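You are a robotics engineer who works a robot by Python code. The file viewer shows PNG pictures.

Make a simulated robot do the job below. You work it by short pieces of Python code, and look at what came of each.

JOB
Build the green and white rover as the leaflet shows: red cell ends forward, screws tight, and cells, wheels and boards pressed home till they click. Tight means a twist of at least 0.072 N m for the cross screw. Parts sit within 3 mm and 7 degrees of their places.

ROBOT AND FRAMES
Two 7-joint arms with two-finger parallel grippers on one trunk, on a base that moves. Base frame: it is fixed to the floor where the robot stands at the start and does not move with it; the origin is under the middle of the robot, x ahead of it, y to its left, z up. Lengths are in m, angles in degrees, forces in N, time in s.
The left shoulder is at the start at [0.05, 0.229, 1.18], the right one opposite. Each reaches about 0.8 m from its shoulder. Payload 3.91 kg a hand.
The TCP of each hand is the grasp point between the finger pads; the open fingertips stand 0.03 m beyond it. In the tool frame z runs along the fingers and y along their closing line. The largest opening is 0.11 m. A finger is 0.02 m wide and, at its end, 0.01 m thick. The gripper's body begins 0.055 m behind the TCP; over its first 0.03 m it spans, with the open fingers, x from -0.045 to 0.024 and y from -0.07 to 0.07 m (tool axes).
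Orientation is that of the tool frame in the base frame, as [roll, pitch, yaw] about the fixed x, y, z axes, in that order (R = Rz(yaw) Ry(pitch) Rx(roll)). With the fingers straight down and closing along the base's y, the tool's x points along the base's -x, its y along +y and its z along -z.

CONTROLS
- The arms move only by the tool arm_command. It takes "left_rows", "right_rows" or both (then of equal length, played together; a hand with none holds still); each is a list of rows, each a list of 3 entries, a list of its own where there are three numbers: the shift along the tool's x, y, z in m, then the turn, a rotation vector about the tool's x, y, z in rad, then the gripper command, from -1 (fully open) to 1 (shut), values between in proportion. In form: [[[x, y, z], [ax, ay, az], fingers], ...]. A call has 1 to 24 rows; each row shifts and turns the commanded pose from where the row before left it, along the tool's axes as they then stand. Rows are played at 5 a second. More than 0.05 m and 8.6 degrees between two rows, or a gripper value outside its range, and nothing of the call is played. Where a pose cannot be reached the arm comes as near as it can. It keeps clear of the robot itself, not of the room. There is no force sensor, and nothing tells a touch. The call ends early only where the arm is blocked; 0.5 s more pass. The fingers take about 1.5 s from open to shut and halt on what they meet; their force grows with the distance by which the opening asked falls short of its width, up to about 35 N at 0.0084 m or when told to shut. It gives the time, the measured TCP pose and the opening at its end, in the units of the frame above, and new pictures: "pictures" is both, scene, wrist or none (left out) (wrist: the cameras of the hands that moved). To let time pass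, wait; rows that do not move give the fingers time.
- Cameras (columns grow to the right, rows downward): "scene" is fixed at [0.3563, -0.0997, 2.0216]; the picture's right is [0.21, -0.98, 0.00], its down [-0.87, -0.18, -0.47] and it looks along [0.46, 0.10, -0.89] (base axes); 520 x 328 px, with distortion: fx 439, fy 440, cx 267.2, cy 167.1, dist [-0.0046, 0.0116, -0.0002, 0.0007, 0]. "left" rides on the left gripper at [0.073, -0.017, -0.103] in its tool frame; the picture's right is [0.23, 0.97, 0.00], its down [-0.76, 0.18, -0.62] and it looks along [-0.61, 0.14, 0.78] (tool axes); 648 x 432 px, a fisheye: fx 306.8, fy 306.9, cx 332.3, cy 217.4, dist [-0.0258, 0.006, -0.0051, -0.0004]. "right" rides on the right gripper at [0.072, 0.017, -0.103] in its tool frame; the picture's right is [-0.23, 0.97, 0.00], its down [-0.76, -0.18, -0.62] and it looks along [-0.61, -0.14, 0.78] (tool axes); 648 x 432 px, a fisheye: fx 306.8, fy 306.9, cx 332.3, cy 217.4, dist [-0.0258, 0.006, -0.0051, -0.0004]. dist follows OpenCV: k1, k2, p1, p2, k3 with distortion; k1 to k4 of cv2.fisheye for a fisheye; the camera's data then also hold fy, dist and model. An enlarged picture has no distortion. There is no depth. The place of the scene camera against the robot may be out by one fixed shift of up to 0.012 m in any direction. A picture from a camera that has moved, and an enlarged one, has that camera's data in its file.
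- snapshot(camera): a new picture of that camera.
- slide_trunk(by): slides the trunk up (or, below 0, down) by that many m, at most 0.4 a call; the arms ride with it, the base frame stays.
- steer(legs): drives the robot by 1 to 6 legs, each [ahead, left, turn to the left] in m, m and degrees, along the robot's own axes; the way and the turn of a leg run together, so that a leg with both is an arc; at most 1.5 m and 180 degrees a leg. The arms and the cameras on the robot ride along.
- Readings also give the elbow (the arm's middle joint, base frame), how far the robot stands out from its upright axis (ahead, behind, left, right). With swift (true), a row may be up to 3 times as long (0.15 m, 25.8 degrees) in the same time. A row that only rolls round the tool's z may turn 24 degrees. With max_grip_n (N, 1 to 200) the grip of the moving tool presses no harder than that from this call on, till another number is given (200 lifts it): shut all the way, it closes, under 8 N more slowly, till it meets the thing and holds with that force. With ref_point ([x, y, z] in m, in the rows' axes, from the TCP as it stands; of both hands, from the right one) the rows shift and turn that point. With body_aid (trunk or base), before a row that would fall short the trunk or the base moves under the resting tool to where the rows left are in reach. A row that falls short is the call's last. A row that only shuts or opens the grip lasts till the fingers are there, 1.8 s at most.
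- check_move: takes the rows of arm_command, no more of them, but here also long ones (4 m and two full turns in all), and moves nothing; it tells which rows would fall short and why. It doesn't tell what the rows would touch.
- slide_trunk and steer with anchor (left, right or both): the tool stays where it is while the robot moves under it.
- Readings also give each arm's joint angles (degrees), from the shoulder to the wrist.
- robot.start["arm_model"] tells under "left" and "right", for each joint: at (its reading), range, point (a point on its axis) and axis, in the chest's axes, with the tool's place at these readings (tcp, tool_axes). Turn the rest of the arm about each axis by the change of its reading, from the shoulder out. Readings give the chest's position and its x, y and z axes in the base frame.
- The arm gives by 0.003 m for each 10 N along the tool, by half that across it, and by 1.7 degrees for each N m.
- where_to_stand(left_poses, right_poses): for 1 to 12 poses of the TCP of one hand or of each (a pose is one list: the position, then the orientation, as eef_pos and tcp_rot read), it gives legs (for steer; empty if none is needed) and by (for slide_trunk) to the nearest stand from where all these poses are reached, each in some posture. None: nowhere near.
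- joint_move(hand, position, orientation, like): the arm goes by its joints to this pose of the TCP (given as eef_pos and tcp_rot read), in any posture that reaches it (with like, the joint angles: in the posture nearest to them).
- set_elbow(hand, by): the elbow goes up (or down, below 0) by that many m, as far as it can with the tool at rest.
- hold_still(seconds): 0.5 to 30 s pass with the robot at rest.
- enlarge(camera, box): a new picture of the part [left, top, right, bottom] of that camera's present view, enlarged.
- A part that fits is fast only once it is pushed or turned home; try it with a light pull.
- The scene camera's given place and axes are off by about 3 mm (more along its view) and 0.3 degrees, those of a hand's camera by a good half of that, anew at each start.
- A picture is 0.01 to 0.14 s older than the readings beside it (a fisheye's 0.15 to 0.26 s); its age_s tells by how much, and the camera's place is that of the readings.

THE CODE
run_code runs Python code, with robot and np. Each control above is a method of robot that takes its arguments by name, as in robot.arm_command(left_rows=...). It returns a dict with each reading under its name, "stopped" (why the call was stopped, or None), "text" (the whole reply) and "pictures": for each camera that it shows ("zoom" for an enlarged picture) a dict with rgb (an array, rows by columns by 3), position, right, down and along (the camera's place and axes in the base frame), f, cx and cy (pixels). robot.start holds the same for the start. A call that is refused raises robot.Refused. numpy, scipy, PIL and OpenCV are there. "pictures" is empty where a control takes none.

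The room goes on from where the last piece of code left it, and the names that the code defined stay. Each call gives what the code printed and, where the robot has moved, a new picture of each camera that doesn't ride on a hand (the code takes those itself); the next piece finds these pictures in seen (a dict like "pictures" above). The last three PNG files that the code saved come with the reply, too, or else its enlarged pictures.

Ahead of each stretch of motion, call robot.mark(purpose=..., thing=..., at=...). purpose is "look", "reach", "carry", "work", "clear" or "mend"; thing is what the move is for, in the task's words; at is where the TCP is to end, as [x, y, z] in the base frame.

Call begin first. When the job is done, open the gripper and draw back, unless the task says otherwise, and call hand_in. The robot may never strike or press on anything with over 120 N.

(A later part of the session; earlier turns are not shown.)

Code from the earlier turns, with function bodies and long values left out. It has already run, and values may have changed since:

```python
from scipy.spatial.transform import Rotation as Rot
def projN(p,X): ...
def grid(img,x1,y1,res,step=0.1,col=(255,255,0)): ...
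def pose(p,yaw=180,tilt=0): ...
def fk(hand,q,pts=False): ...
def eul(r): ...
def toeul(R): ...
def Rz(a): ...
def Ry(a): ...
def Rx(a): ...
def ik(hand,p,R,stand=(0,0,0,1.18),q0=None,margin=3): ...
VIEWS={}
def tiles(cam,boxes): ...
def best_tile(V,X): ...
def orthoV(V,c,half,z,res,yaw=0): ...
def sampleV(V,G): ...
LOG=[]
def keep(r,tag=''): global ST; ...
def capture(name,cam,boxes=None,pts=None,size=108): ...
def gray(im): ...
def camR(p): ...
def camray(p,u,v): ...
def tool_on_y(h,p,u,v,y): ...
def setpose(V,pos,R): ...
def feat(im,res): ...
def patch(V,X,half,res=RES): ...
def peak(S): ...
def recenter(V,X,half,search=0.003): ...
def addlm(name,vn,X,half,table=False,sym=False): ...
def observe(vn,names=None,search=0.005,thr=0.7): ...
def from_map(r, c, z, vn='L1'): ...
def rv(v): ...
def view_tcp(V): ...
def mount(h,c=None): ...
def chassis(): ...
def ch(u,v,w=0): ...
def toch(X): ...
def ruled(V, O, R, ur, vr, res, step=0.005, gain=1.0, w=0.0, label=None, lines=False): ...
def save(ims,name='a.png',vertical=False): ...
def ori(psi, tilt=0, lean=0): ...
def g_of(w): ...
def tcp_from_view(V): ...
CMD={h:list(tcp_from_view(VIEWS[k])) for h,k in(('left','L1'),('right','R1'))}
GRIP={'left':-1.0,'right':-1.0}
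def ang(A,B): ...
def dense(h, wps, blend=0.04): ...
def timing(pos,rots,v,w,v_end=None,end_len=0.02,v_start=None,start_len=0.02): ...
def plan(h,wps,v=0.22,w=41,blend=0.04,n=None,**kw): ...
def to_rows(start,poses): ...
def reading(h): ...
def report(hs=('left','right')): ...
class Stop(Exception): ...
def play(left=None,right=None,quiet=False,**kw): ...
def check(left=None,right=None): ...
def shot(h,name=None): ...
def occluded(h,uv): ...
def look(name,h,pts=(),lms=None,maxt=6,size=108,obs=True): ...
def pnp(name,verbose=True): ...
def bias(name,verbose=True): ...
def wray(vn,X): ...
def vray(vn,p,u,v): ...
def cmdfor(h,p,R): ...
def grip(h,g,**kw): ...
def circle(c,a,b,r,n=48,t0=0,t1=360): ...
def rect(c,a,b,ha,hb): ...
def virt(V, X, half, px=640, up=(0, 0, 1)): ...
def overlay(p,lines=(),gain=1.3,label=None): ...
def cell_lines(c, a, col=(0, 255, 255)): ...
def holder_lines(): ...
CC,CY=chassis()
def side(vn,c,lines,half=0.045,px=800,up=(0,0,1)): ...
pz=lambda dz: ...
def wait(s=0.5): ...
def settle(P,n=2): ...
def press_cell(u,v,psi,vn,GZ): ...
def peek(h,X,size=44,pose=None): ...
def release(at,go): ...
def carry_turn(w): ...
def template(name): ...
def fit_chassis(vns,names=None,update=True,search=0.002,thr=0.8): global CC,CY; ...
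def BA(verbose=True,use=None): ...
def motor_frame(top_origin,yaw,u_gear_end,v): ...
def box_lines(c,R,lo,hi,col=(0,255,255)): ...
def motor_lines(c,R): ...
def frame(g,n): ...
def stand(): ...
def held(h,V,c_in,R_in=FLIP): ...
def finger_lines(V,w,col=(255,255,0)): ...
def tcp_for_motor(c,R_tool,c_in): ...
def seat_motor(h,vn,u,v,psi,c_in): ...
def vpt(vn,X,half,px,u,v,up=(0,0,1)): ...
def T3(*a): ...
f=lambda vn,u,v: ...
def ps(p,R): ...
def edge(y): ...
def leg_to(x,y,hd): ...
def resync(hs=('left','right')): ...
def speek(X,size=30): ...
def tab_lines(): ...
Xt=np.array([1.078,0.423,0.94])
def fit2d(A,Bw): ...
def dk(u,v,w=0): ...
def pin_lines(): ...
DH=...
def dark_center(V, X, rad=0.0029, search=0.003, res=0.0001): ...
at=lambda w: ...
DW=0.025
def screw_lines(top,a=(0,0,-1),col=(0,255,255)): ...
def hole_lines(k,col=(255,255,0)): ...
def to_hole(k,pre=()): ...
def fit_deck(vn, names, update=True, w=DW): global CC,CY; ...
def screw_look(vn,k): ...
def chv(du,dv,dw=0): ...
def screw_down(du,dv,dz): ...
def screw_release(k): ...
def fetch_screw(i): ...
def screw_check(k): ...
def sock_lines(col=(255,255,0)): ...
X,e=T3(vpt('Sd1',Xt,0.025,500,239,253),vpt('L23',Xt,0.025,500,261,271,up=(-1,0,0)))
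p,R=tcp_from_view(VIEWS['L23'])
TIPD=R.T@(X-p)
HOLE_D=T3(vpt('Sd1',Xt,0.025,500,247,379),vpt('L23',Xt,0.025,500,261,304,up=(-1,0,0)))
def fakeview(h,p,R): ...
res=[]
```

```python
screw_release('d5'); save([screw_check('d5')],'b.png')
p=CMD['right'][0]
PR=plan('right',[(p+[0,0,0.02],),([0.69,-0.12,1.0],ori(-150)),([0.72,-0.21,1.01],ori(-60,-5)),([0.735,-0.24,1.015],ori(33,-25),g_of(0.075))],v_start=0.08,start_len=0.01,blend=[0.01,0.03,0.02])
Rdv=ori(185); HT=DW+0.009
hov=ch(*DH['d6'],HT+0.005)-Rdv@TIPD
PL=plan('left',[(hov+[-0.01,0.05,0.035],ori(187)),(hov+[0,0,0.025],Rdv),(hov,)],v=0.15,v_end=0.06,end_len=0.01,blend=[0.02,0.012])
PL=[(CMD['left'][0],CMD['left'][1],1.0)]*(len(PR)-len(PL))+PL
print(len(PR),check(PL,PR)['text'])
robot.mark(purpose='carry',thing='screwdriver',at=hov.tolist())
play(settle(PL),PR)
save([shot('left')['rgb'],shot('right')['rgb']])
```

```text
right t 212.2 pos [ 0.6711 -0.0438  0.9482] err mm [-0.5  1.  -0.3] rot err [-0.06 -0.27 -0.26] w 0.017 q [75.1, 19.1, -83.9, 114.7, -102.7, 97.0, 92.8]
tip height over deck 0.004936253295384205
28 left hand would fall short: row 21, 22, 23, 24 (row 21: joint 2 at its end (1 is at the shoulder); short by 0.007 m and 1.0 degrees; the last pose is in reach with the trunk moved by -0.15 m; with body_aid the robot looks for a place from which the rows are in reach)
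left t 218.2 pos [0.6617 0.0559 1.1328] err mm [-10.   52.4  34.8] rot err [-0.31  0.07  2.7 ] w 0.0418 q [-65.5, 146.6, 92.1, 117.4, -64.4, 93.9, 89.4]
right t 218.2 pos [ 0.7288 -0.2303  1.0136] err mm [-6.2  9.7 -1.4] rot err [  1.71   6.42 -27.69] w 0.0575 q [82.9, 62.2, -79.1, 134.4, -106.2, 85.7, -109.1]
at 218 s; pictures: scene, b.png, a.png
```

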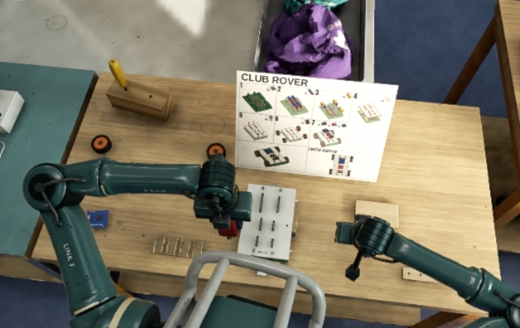

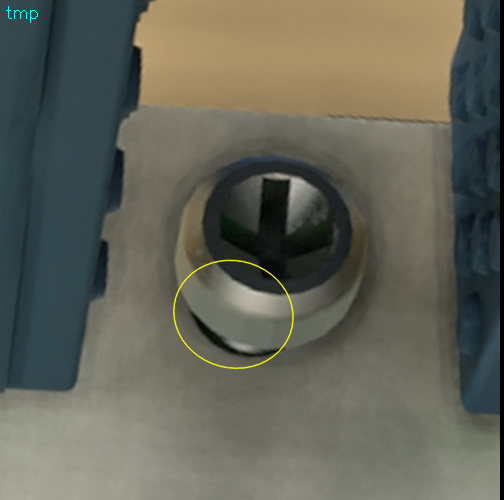

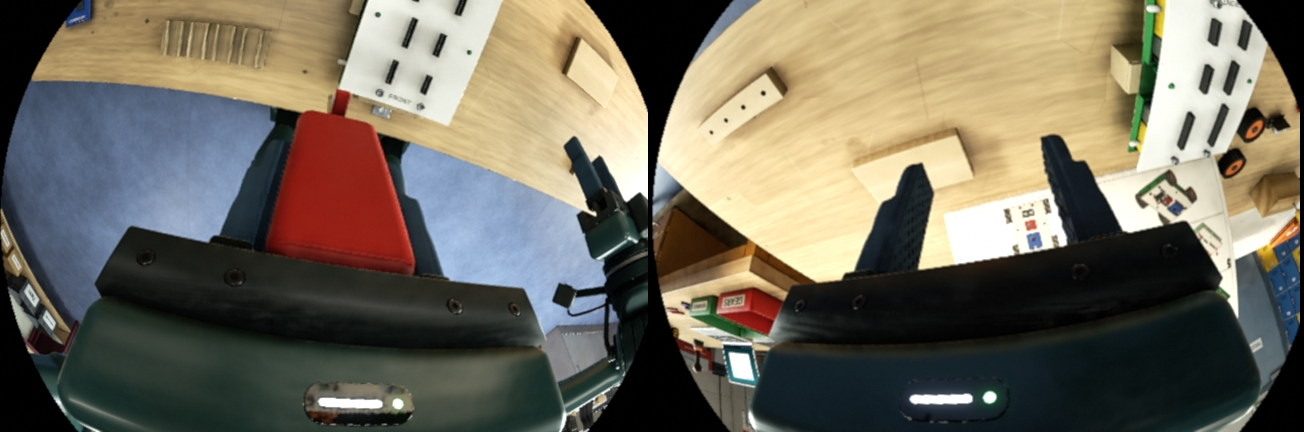

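```python
print(LOG[-1][1]['text'])
resync(); GRIP['right']=g_of(0.0575)
def play(left=None,right=None,quiet=False,**kw):
    D={h:list(P) for h,P in(('left',left),('right',right)) if P}
    N=max(len(P) for P in D.values())
    for h in D: D[h]+= [D[h][-1]]*(N-len(D[h]))
    if N>8:
        c=check(**D)
        if not c.get('every row is in reach'): print(c['text']); raise Stop('not in reach')
    k=int(np.ceil(N/24)); cuts=[int(round(i*N/k)) for i in range(k+1)]
    for a,b in zip(cuts[:-1],cuts[1:]):
        args={h+'_rows':to_rows(CMD[h],D[h][a:b]) for h in D}
        r=keep(robot.arm_command(pictures='none',**args,**kw),'arm')
        for h in D: CMD[h]=[D[h][b-1][0].copy(),D[h][b-1][1].copy()]; GRIP[h]=D[h][b-1][2]
        ST['cmd']={h:(CMD[h][0].copy(),CMD[h][1].copy()) for h in CMD}
        if r['stopped'] or 'short' in r['text'] or any(np.linalg.norm(reading(h)[0]-CMD[h][0])>0.02 for h in D):
            print(r['text']); report(D); raise Stop(r['stopped'] or 'short')
    if not quiet: report(D)
    return r
def world_fk(h,q,st=None):
    st=st or stand(); p,R=fk(h,q); return Rz(st[2])@p+np.array([st[0],st[1],st[3]]),Rz(st[2])@R
q0=np.array(ST['left_joint angles'])
for tgt in (hov+[0,0,0.06],np.array([0.62,0.22,1.17]),np.array([0.58,0.3,1.17])):
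    q1=ik('left',tgt,Rdv,stand(),[100,40,-80,115,-75,102,90])[0]; print(tgt,np.round(q1))
    for t in np.linspace(0,1,7):
        p,R=world_fk('left',q0+(q1-q0)*t); print('   ',np.round(p,3),'tip',np.round(p+R@TIPD,3))
```

```text
t: 218.2
left_eef_pos: [0.6617, 0.0559, 1.1328]
left_tcp_rot: [179.7, 0.1, 7.7]
left_width: 0.0418
left_joint angles: [-65.5, 146.6, 92.1, 117.4, -64.4, 93.9, 89.4]
left_elbow: [0.6007, 0.3504, 1.2935]
left hand out of reach, approached as far as the arm can: row 9 (row 9: joint 1, 2 at its end (1 is at the shoulder); short by 0.008 m and 1.0 degrees)
right_eef_pos: [0.7288, -0.2303, 1.0136]
right_tcp_rot: [176.1, 19.5, -176.2]
right_width: 0.0575
right_joint angles: [82.9, 62.2, -79.1, 134.4, -106.2, 85.7, -109.1]
right_elbow: [0.5727, -0.5332, 1.1646]
left joints allow a turn about the tool's z of: [260.0, -80.0]
right joints allow a turn about the tool's z of: [280.0, -60.0]
trunk travel left (down, up): [-0.4, 0.103]
robot x, y, heading: [0.3279, -0.0528, 3.5]
stands out: [0.436, 0.295, 0.44, 0.555]
chest position: [0.3307, -0.0527, 1.1785]
chest axes: [[0.998, 0.0629, 0.0001], [-0.0629, 0.998, -0.0002], [-0.0001, 0.0002, 1.0]]
[0.6717 0.0035 1.158 ] [107.  22. -76. 108. -68. 104.  93.]
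    [0.662 0.054 1.131] tip [0.66  0.053 0.961]
    [0.693 0.221 1.18 ] tip [0.713 0.238 1.011]
    [0.662 0.334 1.18 ] tip [0.691 0.321 1.012]
    [0.663 0.336 1.134] tip [0.695 0.268 0.98 ]
    [0.701 0.235 1.121] tip [0.709 0.133 0.985]
    [0.704 0.096 1.15 ] tip [0.683 0.016 1.   ]
    [0.672 0.004 1.158] tip [0.67  0.004 0.987]
[0.62 0.22 1.17] [112.  65. -74. 126. -60. 112.  69.]
    [0.662 0.054 1.131] tip [0.66  0.053 0.961]
    [0.678 0.194 1.177] tip [0.695 0.232 1.012]
    [0.639 0.302 1.203] tip [0.655 0.335 1.036]
    [0.603 0.344 1.182] tip [0.621 0.343 1.012]
    [0.603 0.321 1.154] tip [0.618 0.286 0.988]
    [0.617 0.266 1.152] tip [0.62  0.226 0.986]
    [0.62 0.22 1.17] tip [0.619 0.22  0.999]
[0.58 0.3  1.17] [ 166.   81. -129.  128.  -59.  112.   51.]
    [0.662 0.054 1.131] tip [0.66  0.053 0.961]
    [0.674 0.214 1.19 ] tip [0.693 0.27  1.03 ]
    [0.61  0.341 1.223] tip [0.624 0.391 1.06 ]
    [0.561 0.383 1.187] tip [0.58  0.387 1.017]
    [0.568 0.356 1.149] tip [0.586 0.319 0.983]
    [0.585 0.311 1.148] tip [0.591 0.274 0.982]
    [0.58 0.3  1.17] tip [0.579 0.3   0.999]
at 218 s; pictures: none, as the robot has not moved
```

```python
tgt=np.array([0.64,0.19,1.155]); q1=ik('left',tgt,Rdv,stand(),[105,55,-72,125,-65,108,75])[0]; print(q1)
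robot.mark(purpose='mend',thing='screwdriver',at=tgt.tolist())
r=keep(robot.joint_move(hand='left',position=tgt.tolist(),orientation=[float(x) for x in toeul(Rdv)],like=[float(x) for x in q1]),'joint'); print(r['text'])
resync(['left'])
PL=settle(plan('left',[(hov+[0,0,0.03],Rdv),(hov,)],v=0.18,v_end=0.06,end_len=0.01,blend=0.02))
PR=plan('right',[([0.735,-0.24,1.015],ori(33,-25),g_of(0.075))],n=len(PL)-2)
print(check(PL,PR)['text'])
```

```text
[105.4711  58.2503 -71.7224 124.3464 -64.1983 110.3764  73.6544]
Traceback (most recent call last):
  File "code94", line 4, in <module>
    r=keep(robot.joint_move(hand='left',position=tgt.tolist(),orientation=[float(x) for x in toeul(Rdv)],like=[float(x) for x in q1]),'joint'); print(r['text'])
           ~~~~~~~~~~~~~~~~^^^^^^^^^^^^^^^^^^^^^^^^^^^^^^^^^^^^^^^^^^^^^^^^^^^^^^^^^^^^^^^^^^^^^^^^^^^^^^^^^^^^^^^^^^^^^^^^^^^^^^^^^^
Refused: it found no way there; nothing moved
at 218 s; pictures: scene
```

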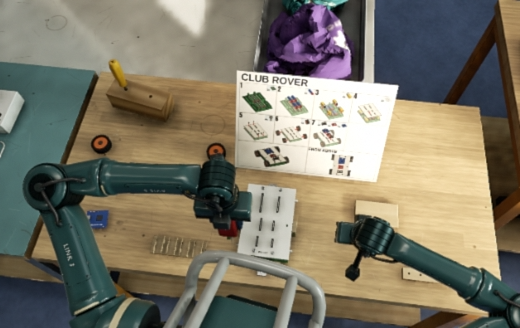

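```python
cands=[]
for tgt,psi in (((0.63,0.25,1.14),185),((0.62,0.29,1.14),190),((0.61,0.32,1.13),195),((0.66,0.33,1.13),195),((0.70,0.35,1.12),190)):
    tgt=np.array(tgt); q1,e,a=ik('left',tgt,ori(psi),stand(),[85,65,-55,122,-68,108,65])
    tr=[world_fk('left',q0+(q1-q0)*t) for t in np.linspace(0,1,15)]
    dev=max(np.linalg.norm(p-(tr[0][0]+(tgt-tr[0][0])*t)) for (p,R),t in zip(tr,np.linspace(0,1,15)))
    print(tgt,np.round(q1),round(e,1),'dev %.2f'%dev,'tipmin %.3f'%min((p+R@TIPD)[2] for p,R in tr),'tilt %.0f'%max(np.degrees(np.arccos(-R[2,2])) for p,R in tr))
    cands.append((tgt,psi,q1))
for tgt,psi,q1 in cands:
    robot.mark(purpose='mend',thing='screwdriver',at=tgt.tolist())
    try:
        r=keep(robot.joint_move(hand='left',position=tgt.tolist(),orientation=[float(x) for x in toeul(ori(psi))],like=[float(x) for x in q1]),'joint'); print(r['text']); resync(['left']); break
    except robot.Refused as e: print(tgt,'refused',e)
```

```text
[0.63 0.25 1.14] [102.  71. -70. 126. -67. 112.  62.] 0.0 dev 0.21 tipmin 0.960 tilt 17
[0.62 0.29 1.14] [111.  79. -80. 125. -68. 112.  58.] 0.0 dev 0.21 tipmin 0.961 tilt 20
[0.61 0.32 1.13] [117.  85. -87. 126. -70. 112.  56.] 0.0 dev 0.21 tipmin 0.955 tilt 22
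[0.66 0.33 1.13] [104.  78. -77. 116. -75. 112.  52.] 0.0 dev 0.22 tipmin 0.951 tilt 20
[0.7  0.35 1.12] [ 95.  74. -72. 107. -81. 112.  41.] 0.0 dev 0.22 tipmin 0.940 tilt 19
[0.63 0.25 1.14] refused it found no way there; nothing moved
[0.62 0.29 1.14] refused it found no way there; nothing moved
t: 224.4
left_eef_pos: [0.6101, 0.3195, 1.1302]
left_tcp_rot: [-179.8, 0.0, 15.0]
left_width: 0.0418
left_joint angles: [74.9, 82.7, -43.9, 126.0, -72.1, 116.1, 58.0]
left_elbow: [0.4054, 0.4893, 1.1828]
right_eef_pos: [0.7297, -0.2312, 1.013]
right_tcp_rot: [176.1, 19.4, -176.3]
right_width: 0.0575
right_joint angles: [82.5, 62.2, -79.4, 134.3, -106.7, 85.3, -109.1]
right_elbow: [0.5723, -0.5323, 1.1641]
trunk travel left (down, up): [-0.4, 0.103]
robot x, y, heading: [0.3279, -0.0528, 3.5]
stands out: [0.409, 0.295, 0.601, 0.555]
chest position: [0.3313, -0.0511, 1.1835]
chest axes: [[0.998, 0.0628, -0.0001], [-0.0628, 0.998, -0.0002], [0.0001, 0.0002, 1.0]]
at 224 s; pictures: scene
```

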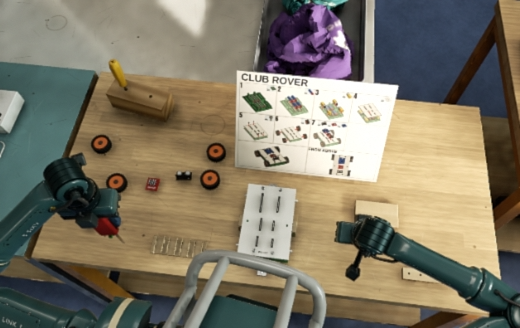

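```python
resync(['right'])
PL=settle(plan('left',[(hov+[-0.02,0.14,0.012],ori(188)),(hov+[0,0,0.015],Rdv),(hov,)],v=0.18,v_end=0.06,end_len=0.01,blend=[0.05,0.008]))
PR=plan('right',[([0.735,-0.24,1.015],ori(33,-25),g_of(0.075))],n=len(PL)-2)
ext=[(ch(*DH[k],HT+0.005)-Rdv@TIPD,Rdv,1.0) for k in('d2','d1','d5')]
print(len(PL),check(PL+ext,PR)['text'])
```

```text
14 every row is in reach
at 224 s; pictures: scene
```

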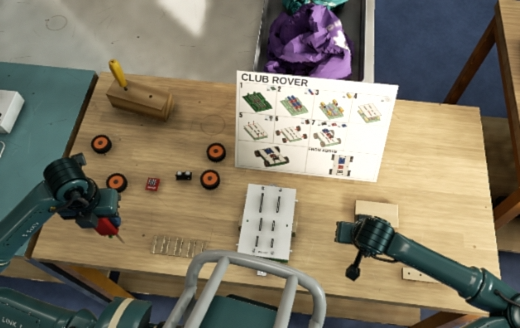

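```python
robot.mark(purpose='carry',thing='screwdriver',at=hov.tolist())
play(PL,PR)
SX=lambda k,w=HT: ch(*DH[k],w)
look('R40','right',[SX('d6'),SX('d5'),SX('d2'),SX('d1')],maxt=3,size=60); pnp('R40')
VIEWS['Lv']=peek('left',SX('d6'),30)
VIEWS['Rv']=peek('right',SX('d6'),24,'R40')
def tipline(V): 
    p,R=tcp_from_view(V); return [(np.array([p+R@(TIPD-[0,0,0.02]),p+R@TIPD]),(255,0,255))]
save([side('Lv',SX('d6'),tipline(VIEWS['Lv'])+screw_lines(SX('d6')),0.015,600,up=-Rz(CY)[:,0]),side('Rv',SX('d6')+[0,0,0.003],tipline(VIEWS['Lv'])+screw_lines(SX('d6')),0.015,600)])
save([VIEWS['R40']['base']['rgb']],'b.png')
```

```text
every row is in reach
Traceback (most recent call last):
  File "code97", line 3, in <module>
    play(PL,PR)
    ~~~~^^^^^^^
  File "code93", line 10, in play
    if not c.get('every row is in reach'): print(c['text']); raise Stop('not in reach')
                                                             ^^^^^^^^^^^^^^^^^^^^^^^^^^
Stop: not in reach
at 224 s; pictures: scene
```

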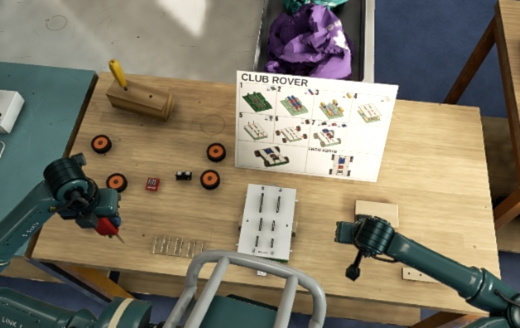

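```python
_check=check
def check(left=None,right=None):
    r=_check(left,right); r['every row is in reach']=r['text'].strip().startswith('every row is in reach'); return r
robot.mark(purpose='carry',thing='screwdriver',at=hov.tolist())
play(PL,PR)
SX=lambda k,w=HT: ch(*DH[k],w)
look('R40','right',[SX('d6'),SX('d5'),SX('d2'),SX('d1')],maxt=3,size=60); pnp('R40')
VIEWS['Lv']=peek('left',SX('d6'),30)
VIEWS['Rv']=peek('right',SX('d6'),24,'R40')
def tipline(V): 
    p,R=tcp_from_view(V); return [(np.array([p+R@(TIPD-[0,0,0.02]),p+R@TIPD]),(255,0,255))]
save([side('Lv',SX('d6'),tipline(VIEWS['Lv'])+screw_lines(SX('d6')),0.015,600,up=-Rz(CY)[:,0]),side('Rv',SX('d6')+[0,0,0.003],tipline(VIEWS['Lv'])+screw_lines(SX('d6')),0.015,600)])
save([VIEWS['R40']['base']['rgb']],'b.png')
```

```text
left t 227.3 pos [0.6711 0.0032 1.0996] err mm [-0.6 -0.3  1.6] rot err [-0.21  0.08  0.2 ] w 0.0418 q [101.1, 22.8, -80.7, 113.4, -75.0, 98.0, 93.9]
right t 227.3 pos [ 0.7335 -0.2403  1.0138] err mm [-1.5 -0.3 -1.2] rot err [0.3  0.2  0.17] w 0.0744 q [80.9, 70.3, -78.9, 134.7, -104.7, 73.2, -143.7]
R40 seen {'k1': (0.99, [-0.1, -1.3])}
R40 n 1 dn [0.05 0.26 0.42] [ 0.02  0.   -0.  ] err {'k1': 0.04}
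R40 tcp [ 0.7342 -0.24    1.0142] bias mm [-0.84  0.   -0.84] deg [0.35 0.22 0.11]
at 227 s; pictures: scene, a.png, b.png
```

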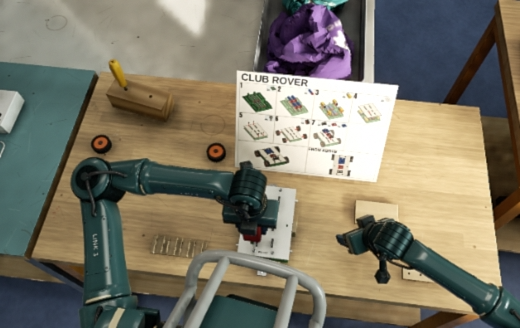

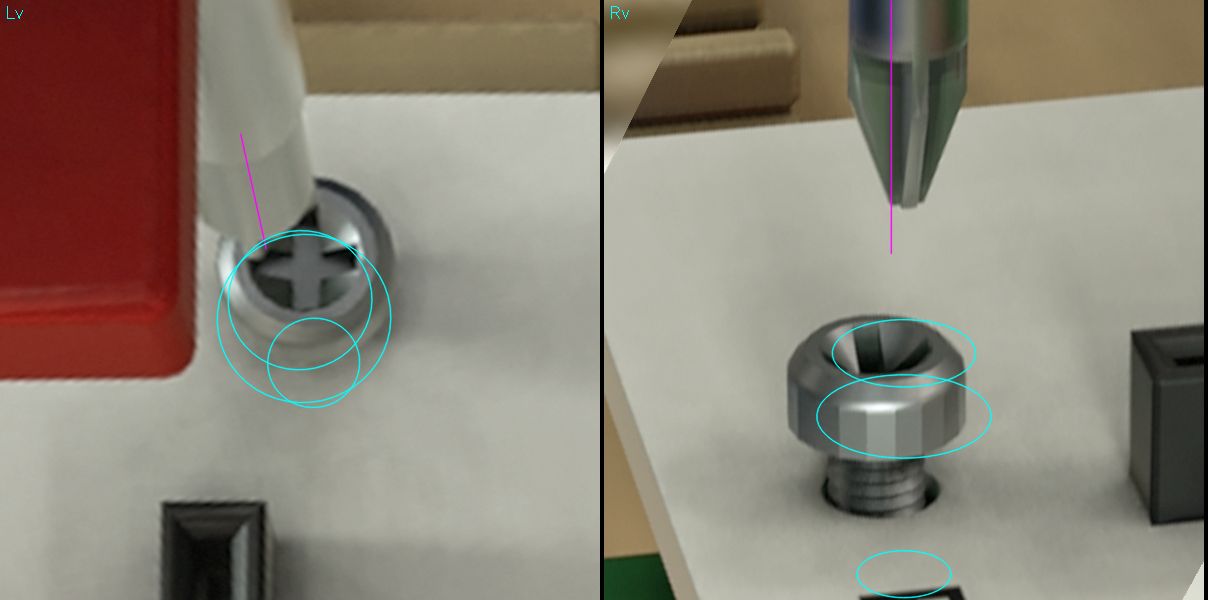

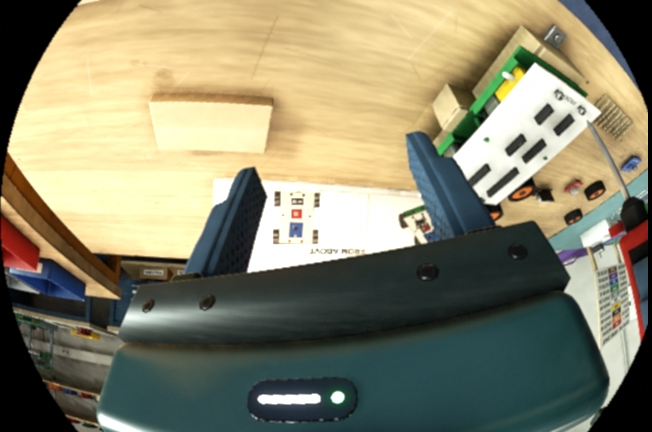

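```python
TIPD=np.array([-0.0014,-0.0002,0.168])
def drv_view(k,name='a.png',left=True):
    VIEWS['Rv']=peek('right',SX(k),24,'R40'); ims=[side('Rv',SX(k)+[0,0,0.001],[],0.015,600)]
    if left:
        VIEWS['Lv']=peek('left',SX(k),30); ims=[side('Lv',SX(k),tipline(VIEWS['Lv']),0.015,600,up=-Rz(CY)[:,0])]+ims
    save(ims,name); return ims[-1]
p,R=CMD['left']; q=p+chv(-0.0015,0.00145)
robot.mark(purpose='work',thing='screw',at=(q-[0,0,0.0115]).tolist())
play(settle([(q-[0,0,d],R,1.0) for d in(0.001,0.004,0.007,0.0095,0.0115)]))
drv_view('d6');
```

```text
left t 228.8 pos [0.6709 0.0043 1.0872] err mm [ 0.8 -0.5  0.7] rot err [-0.2  -0.02  0.2 ] w 0.0418 q [100.0, 23.4, -81.6, 114.7, -76.4, 97.0, 94.3]
at 229 s; pictures: scene, a.png
```

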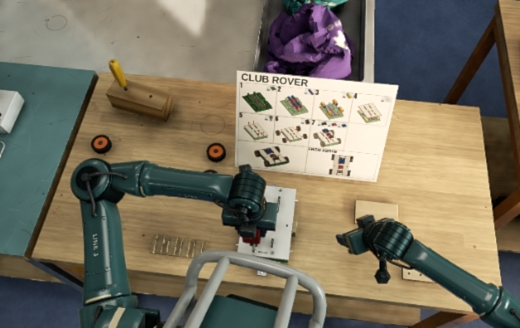

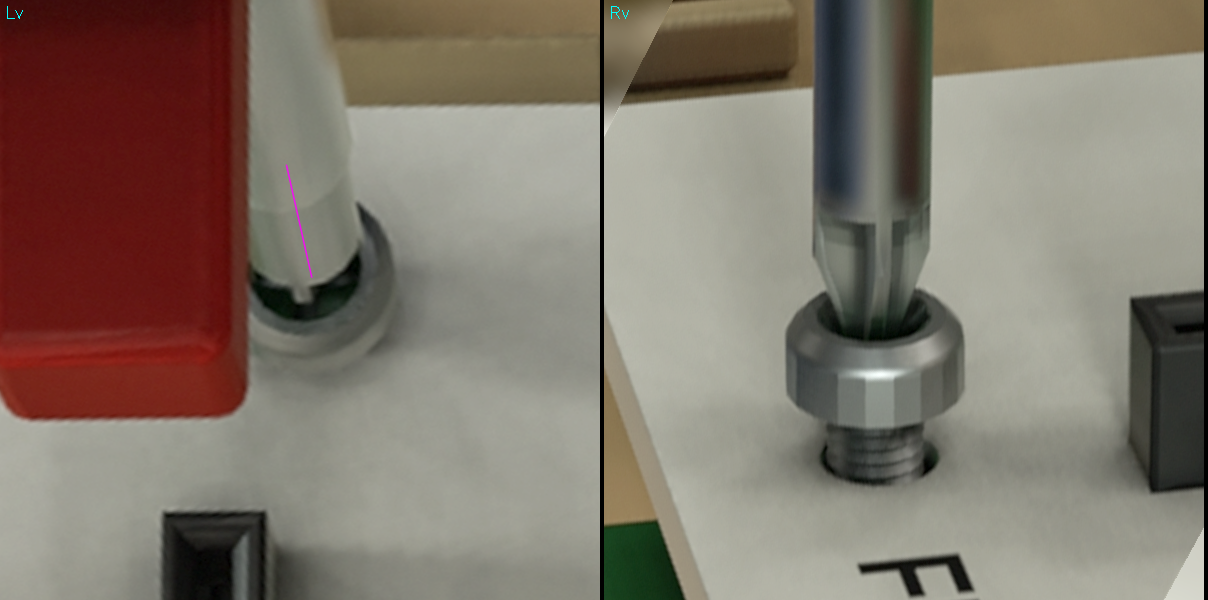

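```python
p,R=CMD['left']; seat=p.copy()
play(settle([(p-[0,0,d],R,1.0) for d in(0.0015,0.003,0.004)],3))
drv_view('d6');
```

```text
left t 230.1 pos [0.671  0.0055 1.0877] err mm [0.9 0.7 5.2] rot err [-0.09 -0.11  0.1 ] w 0.0418 q [99.9, 23.4, -81.7, 114.7, -76.6, 97.0, 94.3]
at 231 s; pictures: scene, a.png
```

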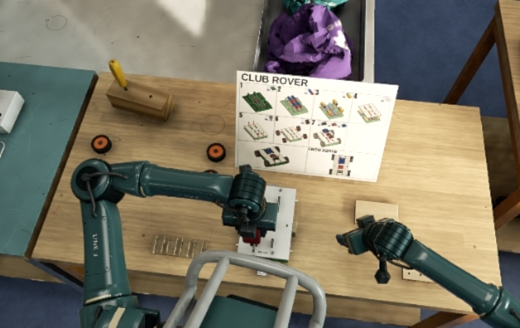

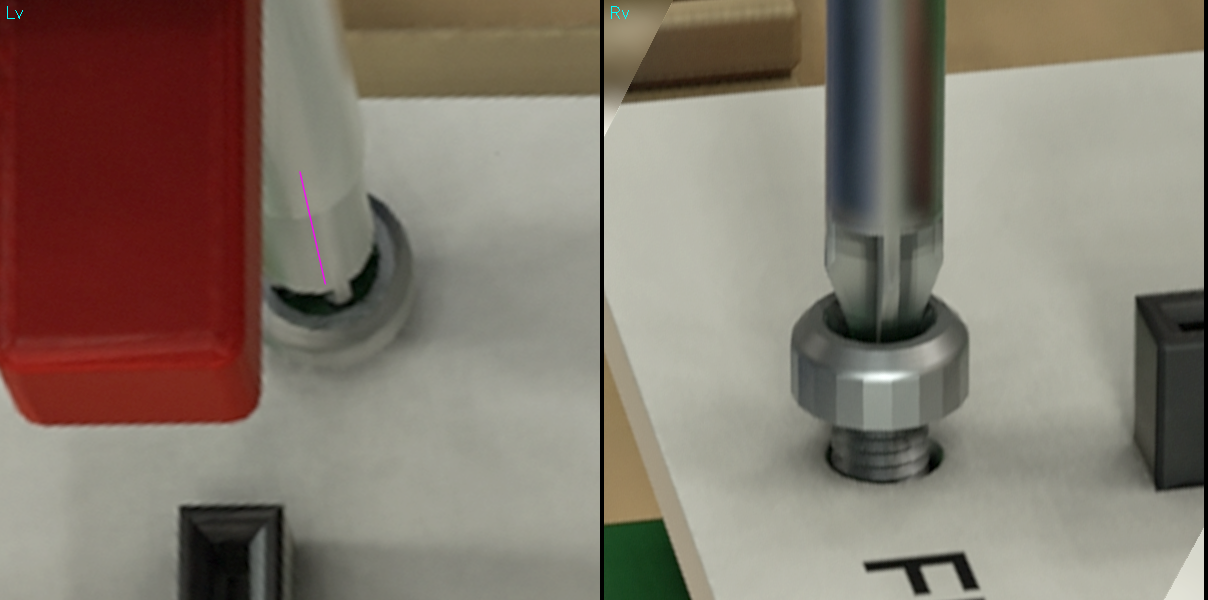

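```python
wait(1.0); report(['left'])
drv_view('d6');
```

```text
left t 234.7 pos [0.6701 0.0045 1.086 ] err mm [-0.  -0.3  3.5] rot err [-0.1  -0.01  0.1 ] w 0.0418 q [99.8, 23.4, -81.8, 114.8, -76.7, 96.9, 94.3]
at 236 s; pictures: scene, a.png
```

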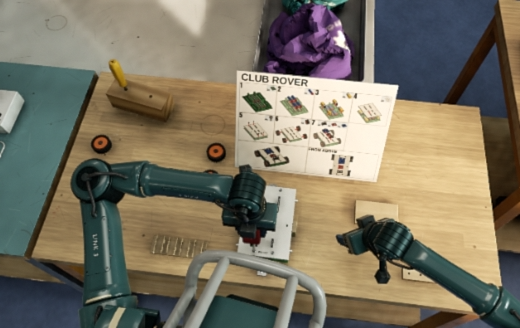

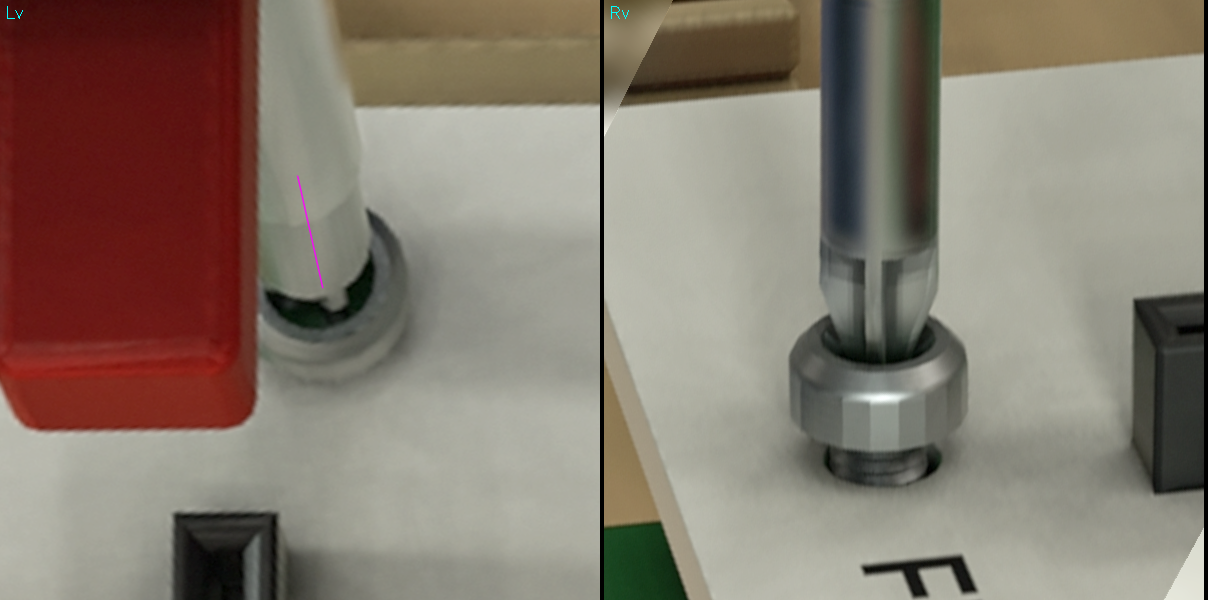

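```python
R=CMD['left'][1]
play(settle([(seat-[0,0,d],R,1.0) for d in(0.005,0.006,0.007,0.0075)],3))
a=drv_view('d6',left=False); t1=LOG[-1][1]['t']
wait(1.0); report(['left'])
b=drv_view('d6',left=False); save([a,b])
```

```text
left t 237.9 pos [0.6707 0.0052 1.0846] err mm [0.6 0.4 5.6] rot err [-0.09 -0.11  0.1 ] w 0.0418 q [99.7, 23.3, -81.9, 114.8, -76.9, 96.8, 94.4]
left t 239.9 pos [0.6709 0.0054 1.0843] err mm [0.8 0.6 5.3] rot err [-0.1  -0.01  0.5 ] w 0.0418 q [99.6, 23.4, -82.0, 114.8, -76.9, 96.8, 94.7]
at 240 s; pictures: scene, a.png
```

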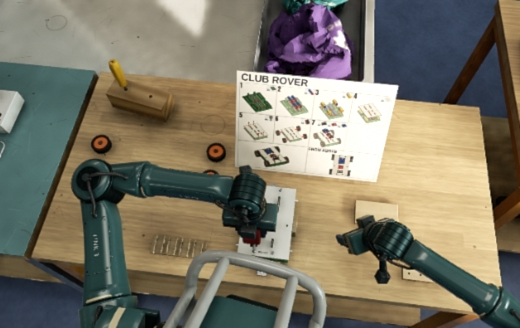

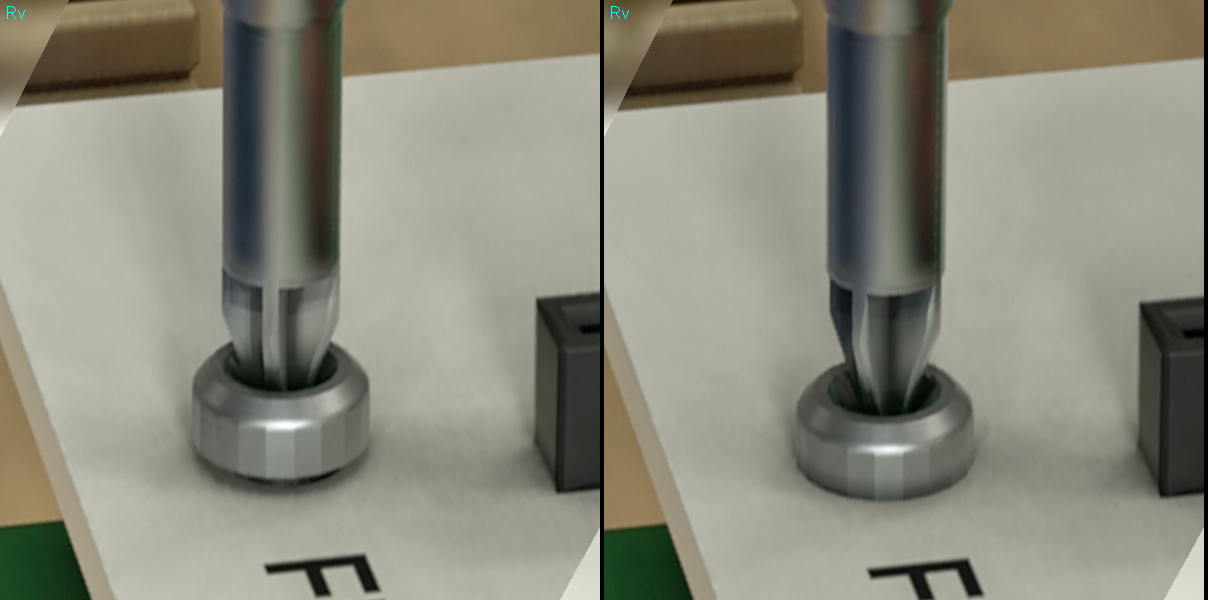

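```python
a=drv_view('d6',left=False); print(robot.snapshot(camera='left')['text'])
play(settle([(seat-[0,0,d],R,1.0) for d in(0.0085,0.0095)],3))
b=drv_view('d6',left=False); save([a,b])
```

```text
taken
left t 244.4 pos [0.6705 0.0034 1.0824] err mm [ 0.4 -1.4  5.4] rot err [-0.18 -0.22 -0.  ] w 0.0418 q [99.4, 23.4, -82.1, 115.0, -77.3, 96.6, 94.5]
at 245 s; pictures: scene, a.png
```

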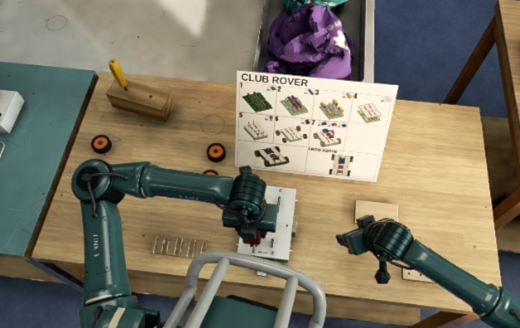

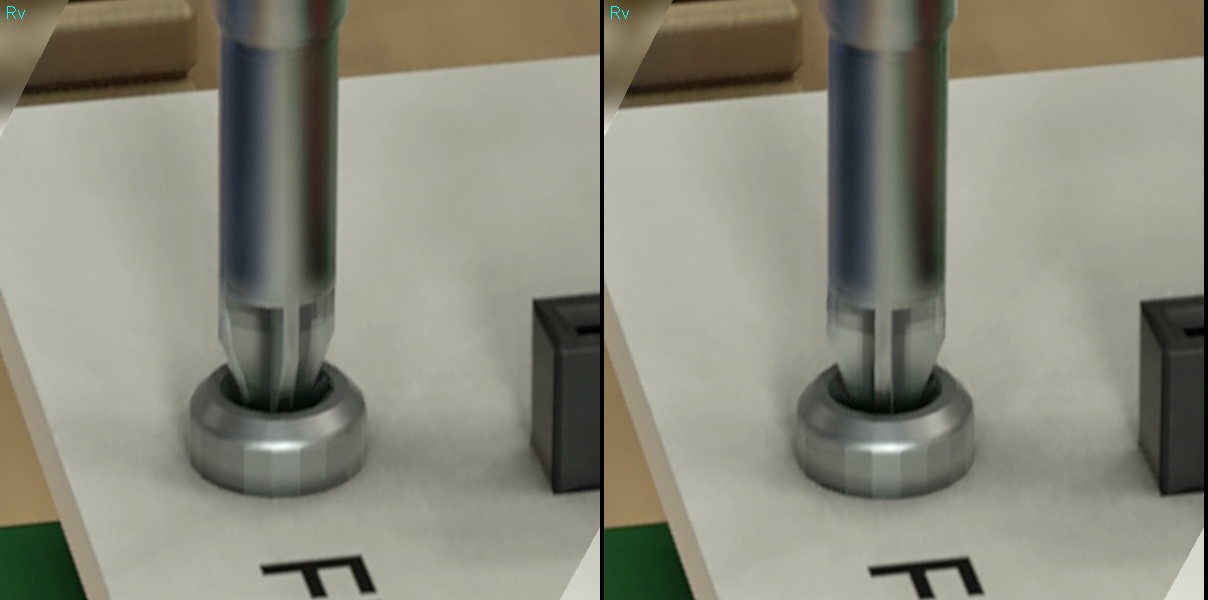

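```python
b0=VIEWS['R40']['base']; uv=projN(b0,SX('d6')); bx=[int(uv[0]-12),int(uv[1]-12),int(uv[0]+12),int(uv[1]+12)]
ims=[]
for i in range(4):
    z=robot.enlarge(camera='right',box=bx)['pictures']['zoom']; V=dict(cam='right',base=dict(b0),z=[z]); setpose(V,VIEWS['R40']['pos'],VIEWS['R40']['R'])
    ims.append(overlay(virt(V,SX('d6'),0.008,380),[],1.3,str(i)))
    r=robot.hold_still(seconds=0.5); print(r['t'],r['left_eef_pos'],r['left_tcp_rot'],r['left_joint angles'])
save(ims)
```

```text
247.5 [0.6703, 0.0037, 1.0829] [179.8, -0.2, 5.5] [99.5, 23.4, -82.1, 115.0, -77.3, 96.6, 94.8]
248.4 [0.6704, 0.0035, 1.0829] [179.9, -0.2, 5.5] [99.5, 23.3, -82.1, 114.9, -77.2, 96.6, 94.8]
249.2 [0.6704, 0.0035, 1.0829] [179.9, -0.2, 5.5] [99.5, 23.3, -82.1, 114.9, -77.3, 96.6, 94.8]
250.1 [0.6703, 0.0035, 1.0828] [179.9, -0.3, 5.4] [99.5, 23.3, -82.1, 115.0, -77.3, 96.6, 94.8]
at 250 s; pictures: scene, a.png
```

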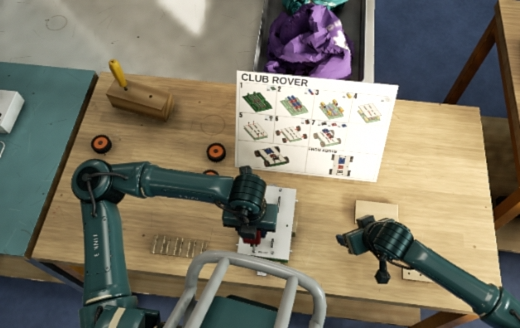

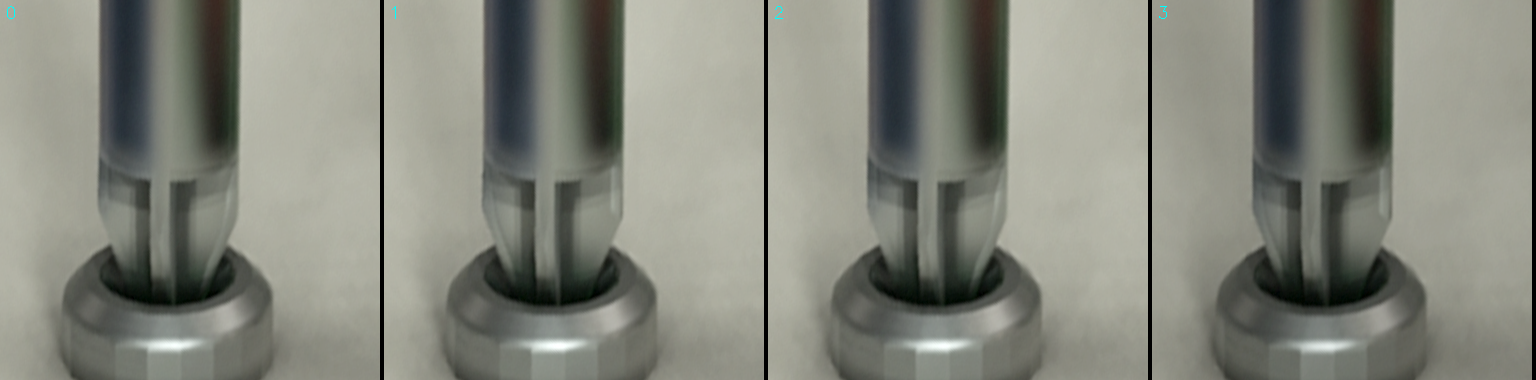

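```python
wait(0.5)
def next_screw(k,off=(0,0),right=None):
    p,R=CMD['left']; q=SX(k,HT+0.004)+chv(*off)-Rdv@TIPD
    top=np.r_[p[:2],q[2]+0.006]
    robot.mark(purpose='carry',thing='screwdriver',at=q.tolist())
    play(settle(plan('left',[(top,),(q+[0,0,0.008],Rdv),(q,)],v=0.15,v_start=0.06,start_len=0.012,v_end=0.05,end_len=0.005,blend=[0.004,0.006])),right)
def aim_view(k):
    VIEWS['Lv']=peek('left',SX(k),30); VIEWS['Rv']=peek('right',SX(k),24,'R40')
    save([side('Lv',SX(k),tipline(VIEWS['Lv']),0.015,600,up=-Rz(CY)[:,0]),side('Rv',SX(k)+[0,0,0.001],[],0.015,600)])
next_screw('d5',(-0.0015,0.001)); aim_view('d5')
VIEWS['tmp']=peek('left',SX('d6'),20); VIEWS['tmp2']=peek('right',SX('d6'),20,'R40')
save([side('tmp',SX('d6',DW+0.004),[],0.009,400,up=-Rz(CY)[:,0]),side('tmp2',SX('d6',DW+0.003),[],0.009,400)],'b.png')
```

```text
left t 254.6 pos [ 0.6756 -0.0418  1.0957] err mm [1.2 1.6 1.5] rot err [-0.2  -0.02  0.1 ] w 0.0418 q [101.2, 14.1, -81.8, 107.2, -76.3, 96.8, 96.2]
at 255 s; pictures: scene, a.png, b.png
```

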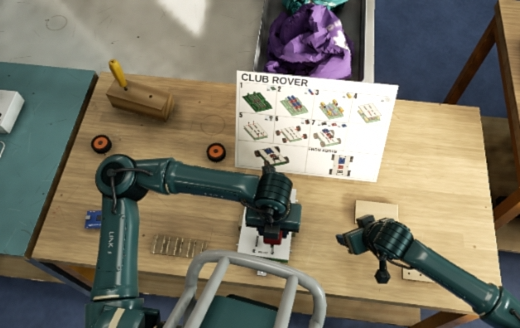

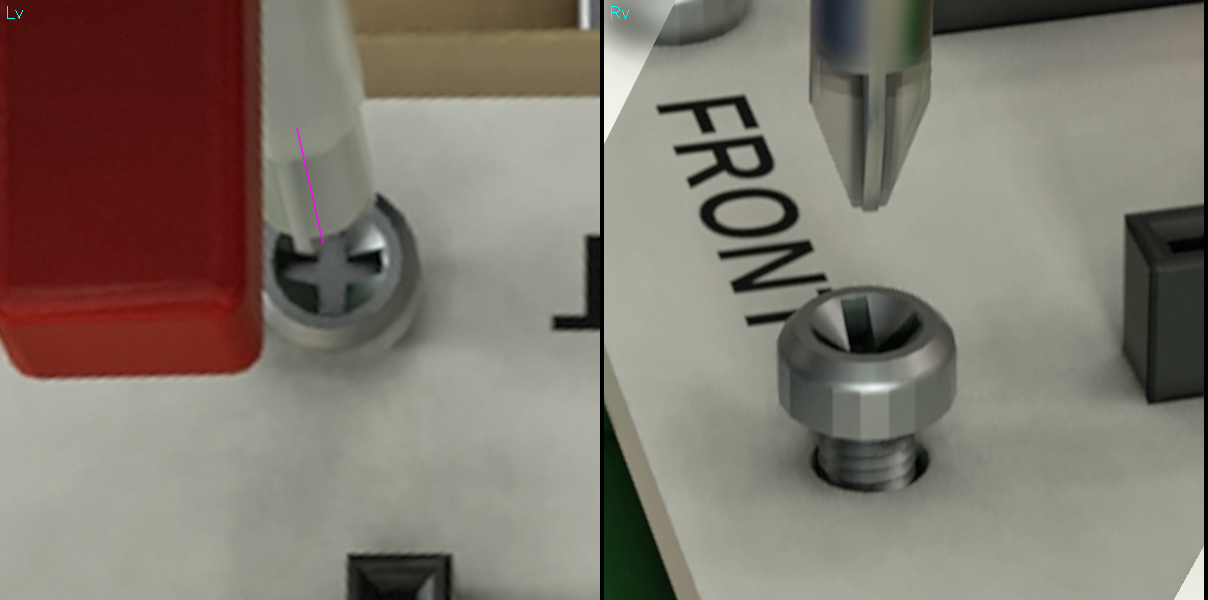

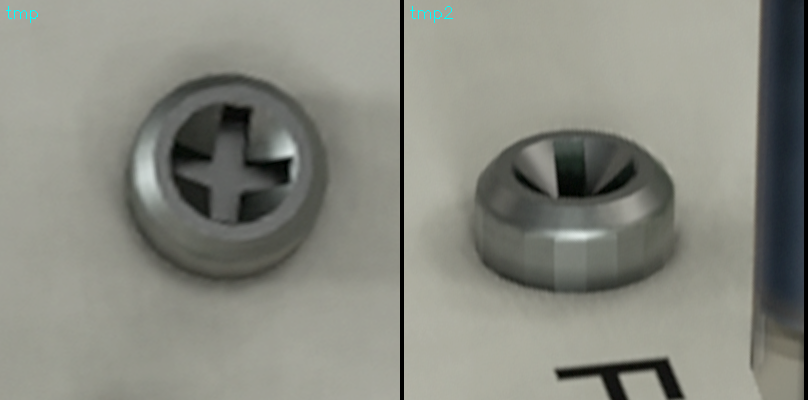

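```python
def yaw_err():
    p,R=reading('left'); return float(np.degrees(Rot.from_matrix(R@CMD['left'][1].T).as_rotvec())[2])
def drive(k,du,dv,h):
    p,R=CMD['left']; q=p+chv(du,dv); s=q-[0,0,h+0.0029]; y0=yaw_err(); j0=ST['left_joint angles'][6]
    robot.mark(purpose='work',thing='screw',at=(s-[0,0,0.004]).tolist())
    P=[(q+(s-q)*t,R,1.0) for t in(0.1,0.4,0.7,0.9,1.0)]+[(s-[0,0,d],R,1.0) for d in(0.002,0.004,0.005)]+[(s-[0,0,d],R,1.0) for d in np.linspace(0.0053,0.0095,14)]
    play(P)
    hits=0
    for i in range(12):
        wait(0.5); e=yaw_err()-y0; print('  t',ST['t'],'twist %.2f'%e,'j7 %.1f'%(ST['left_joint angles'][6]-j0),'dz %.1f'%((reading('left')[0][2]-s[2])*1000))
        hits=hits+1 if e>0.28 else 0
        if hits>=2: break
    drv_view(k)
drive('d5',-0.0002,-0.0001,0.0069)
```

```text
left t 259.1 pos [ 0.6744 -0.0438  1.0818] err mm [ 0.1 -0.3  6.9] rot err [ 0.01 -0.1   0.1 ] w 0.0416 q [100.0, 14.2, -83.0, 108.0, -77.9, 95.8, 96.6]
  t 259.7 twist 0.40 j7 0.8 dz -3.1
  t 260.3 twist -0.10 j7 0.4 dz -2.6
  t 260.9 twist 0.30 j7 0.7 dz -2.6
  t 261.5 twist 0.10 j7 0.4 dz -2.0
  t 262.1 twist 0.10 j7 0.5 dz -2.1
  t 262.7 twist 0.30 j7 0.6 dz -1.9
  t 263.3 twist -0.00 j7 0.4 dz -2.3
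  t 263.9 twist 0.60 j7 0.9 dz -2.0
  t 264.5 twist -0.00 j7 0.4 dz -2.7
  t 265.1 twist 0.20 j7 0.7 dz -2.7
  t 265.7 twist 0.10 j7 0.6 dz -2.4
  t 266.3 twist 0.10 j7 0.5 dz -3.5
at 267 s; pictures: scene, a.png
```

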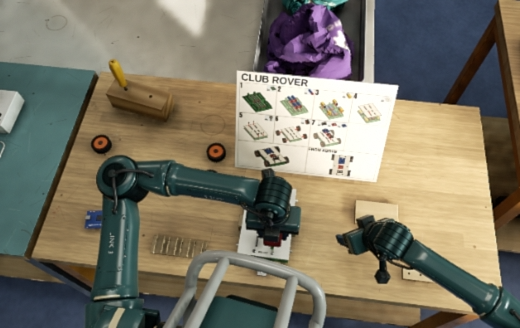

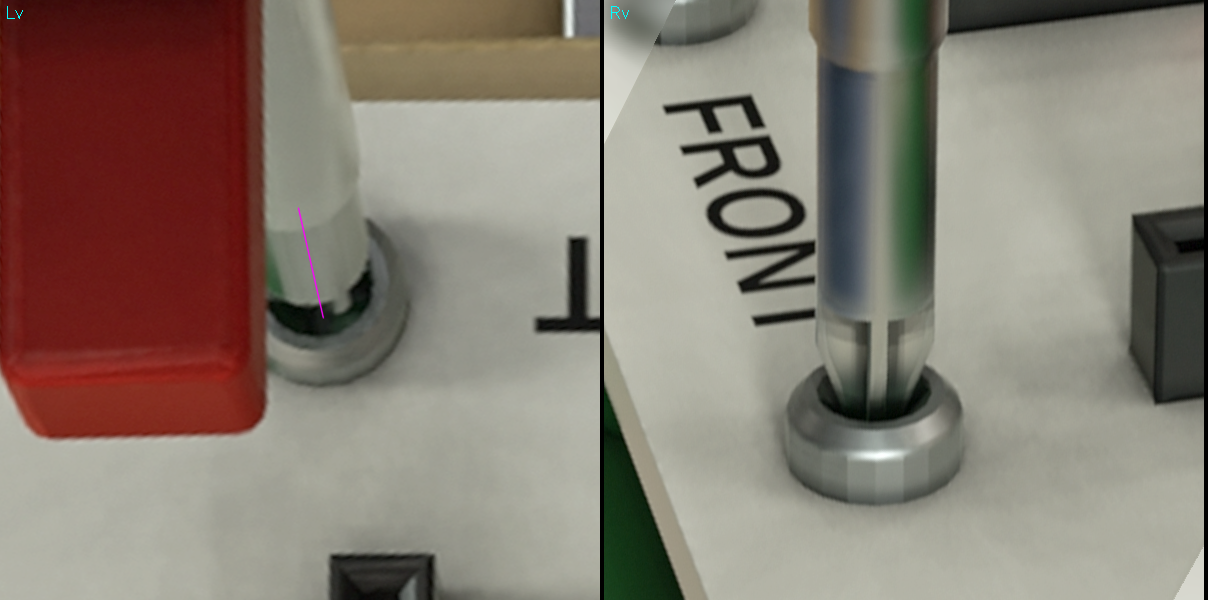

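```python
print(np.round(projN(VIEWS['R40']['base'],SX('d1'))),np.round(projN(VIEWS['R40']['base'],SX('d2'))))
pr,Rr=CMD['right']
next_screw('d1',(-0.0008,0.0005),right=[(pr,Rr,g_of(0.0))]); 
look('R40','right',[SX('d1'),SX('d2')],maxt=3,size=60); pnp('R40'); aim_view('d1')
VIEWS['tmp2']=peek('right',SX('d5'),20,'R40')
save([side('tmp2',SX('d5',DW+0.003),[],0.009,400),VIEWS['R40']['base']['rgb']],'b.png')
```

```text
[455. 202.] [482. 204.]
left t 270.6 pos [ 0.8536 -0.0274  1.0966] err mm [0.9 0.8 2.4] rot err [-0.21  0.08  0.1 ] w 0.042 q [99.8, 5.2, -85.5, 63.8, -83.4, 99.0, 61.0]
right t 270.6 pos [ 0.7352 -0.2403  1.0145] err mm [ 0.2 -0.3 -0.5] rot err [-0.11  0.17  0.1 ] w 0.0299 q [81.0, 69.9, -78.9, 134.6, -104.8, 73.8, -143.5]
R40 seen {'k1': (0.98, [0.1, -2.2])}
R40 n 1 dn [-0.14  0.45  0.72] [0.03 0.01 0.  ] err {'k1': 0.07}
R40 tcp [ 0.7349 -0.2394  1.0144] bias mm [-0.06  0.61 -0.56] deg [-0.05  0.23  0.04]
at 272 s; pictures: scene, a.png, b.png
```

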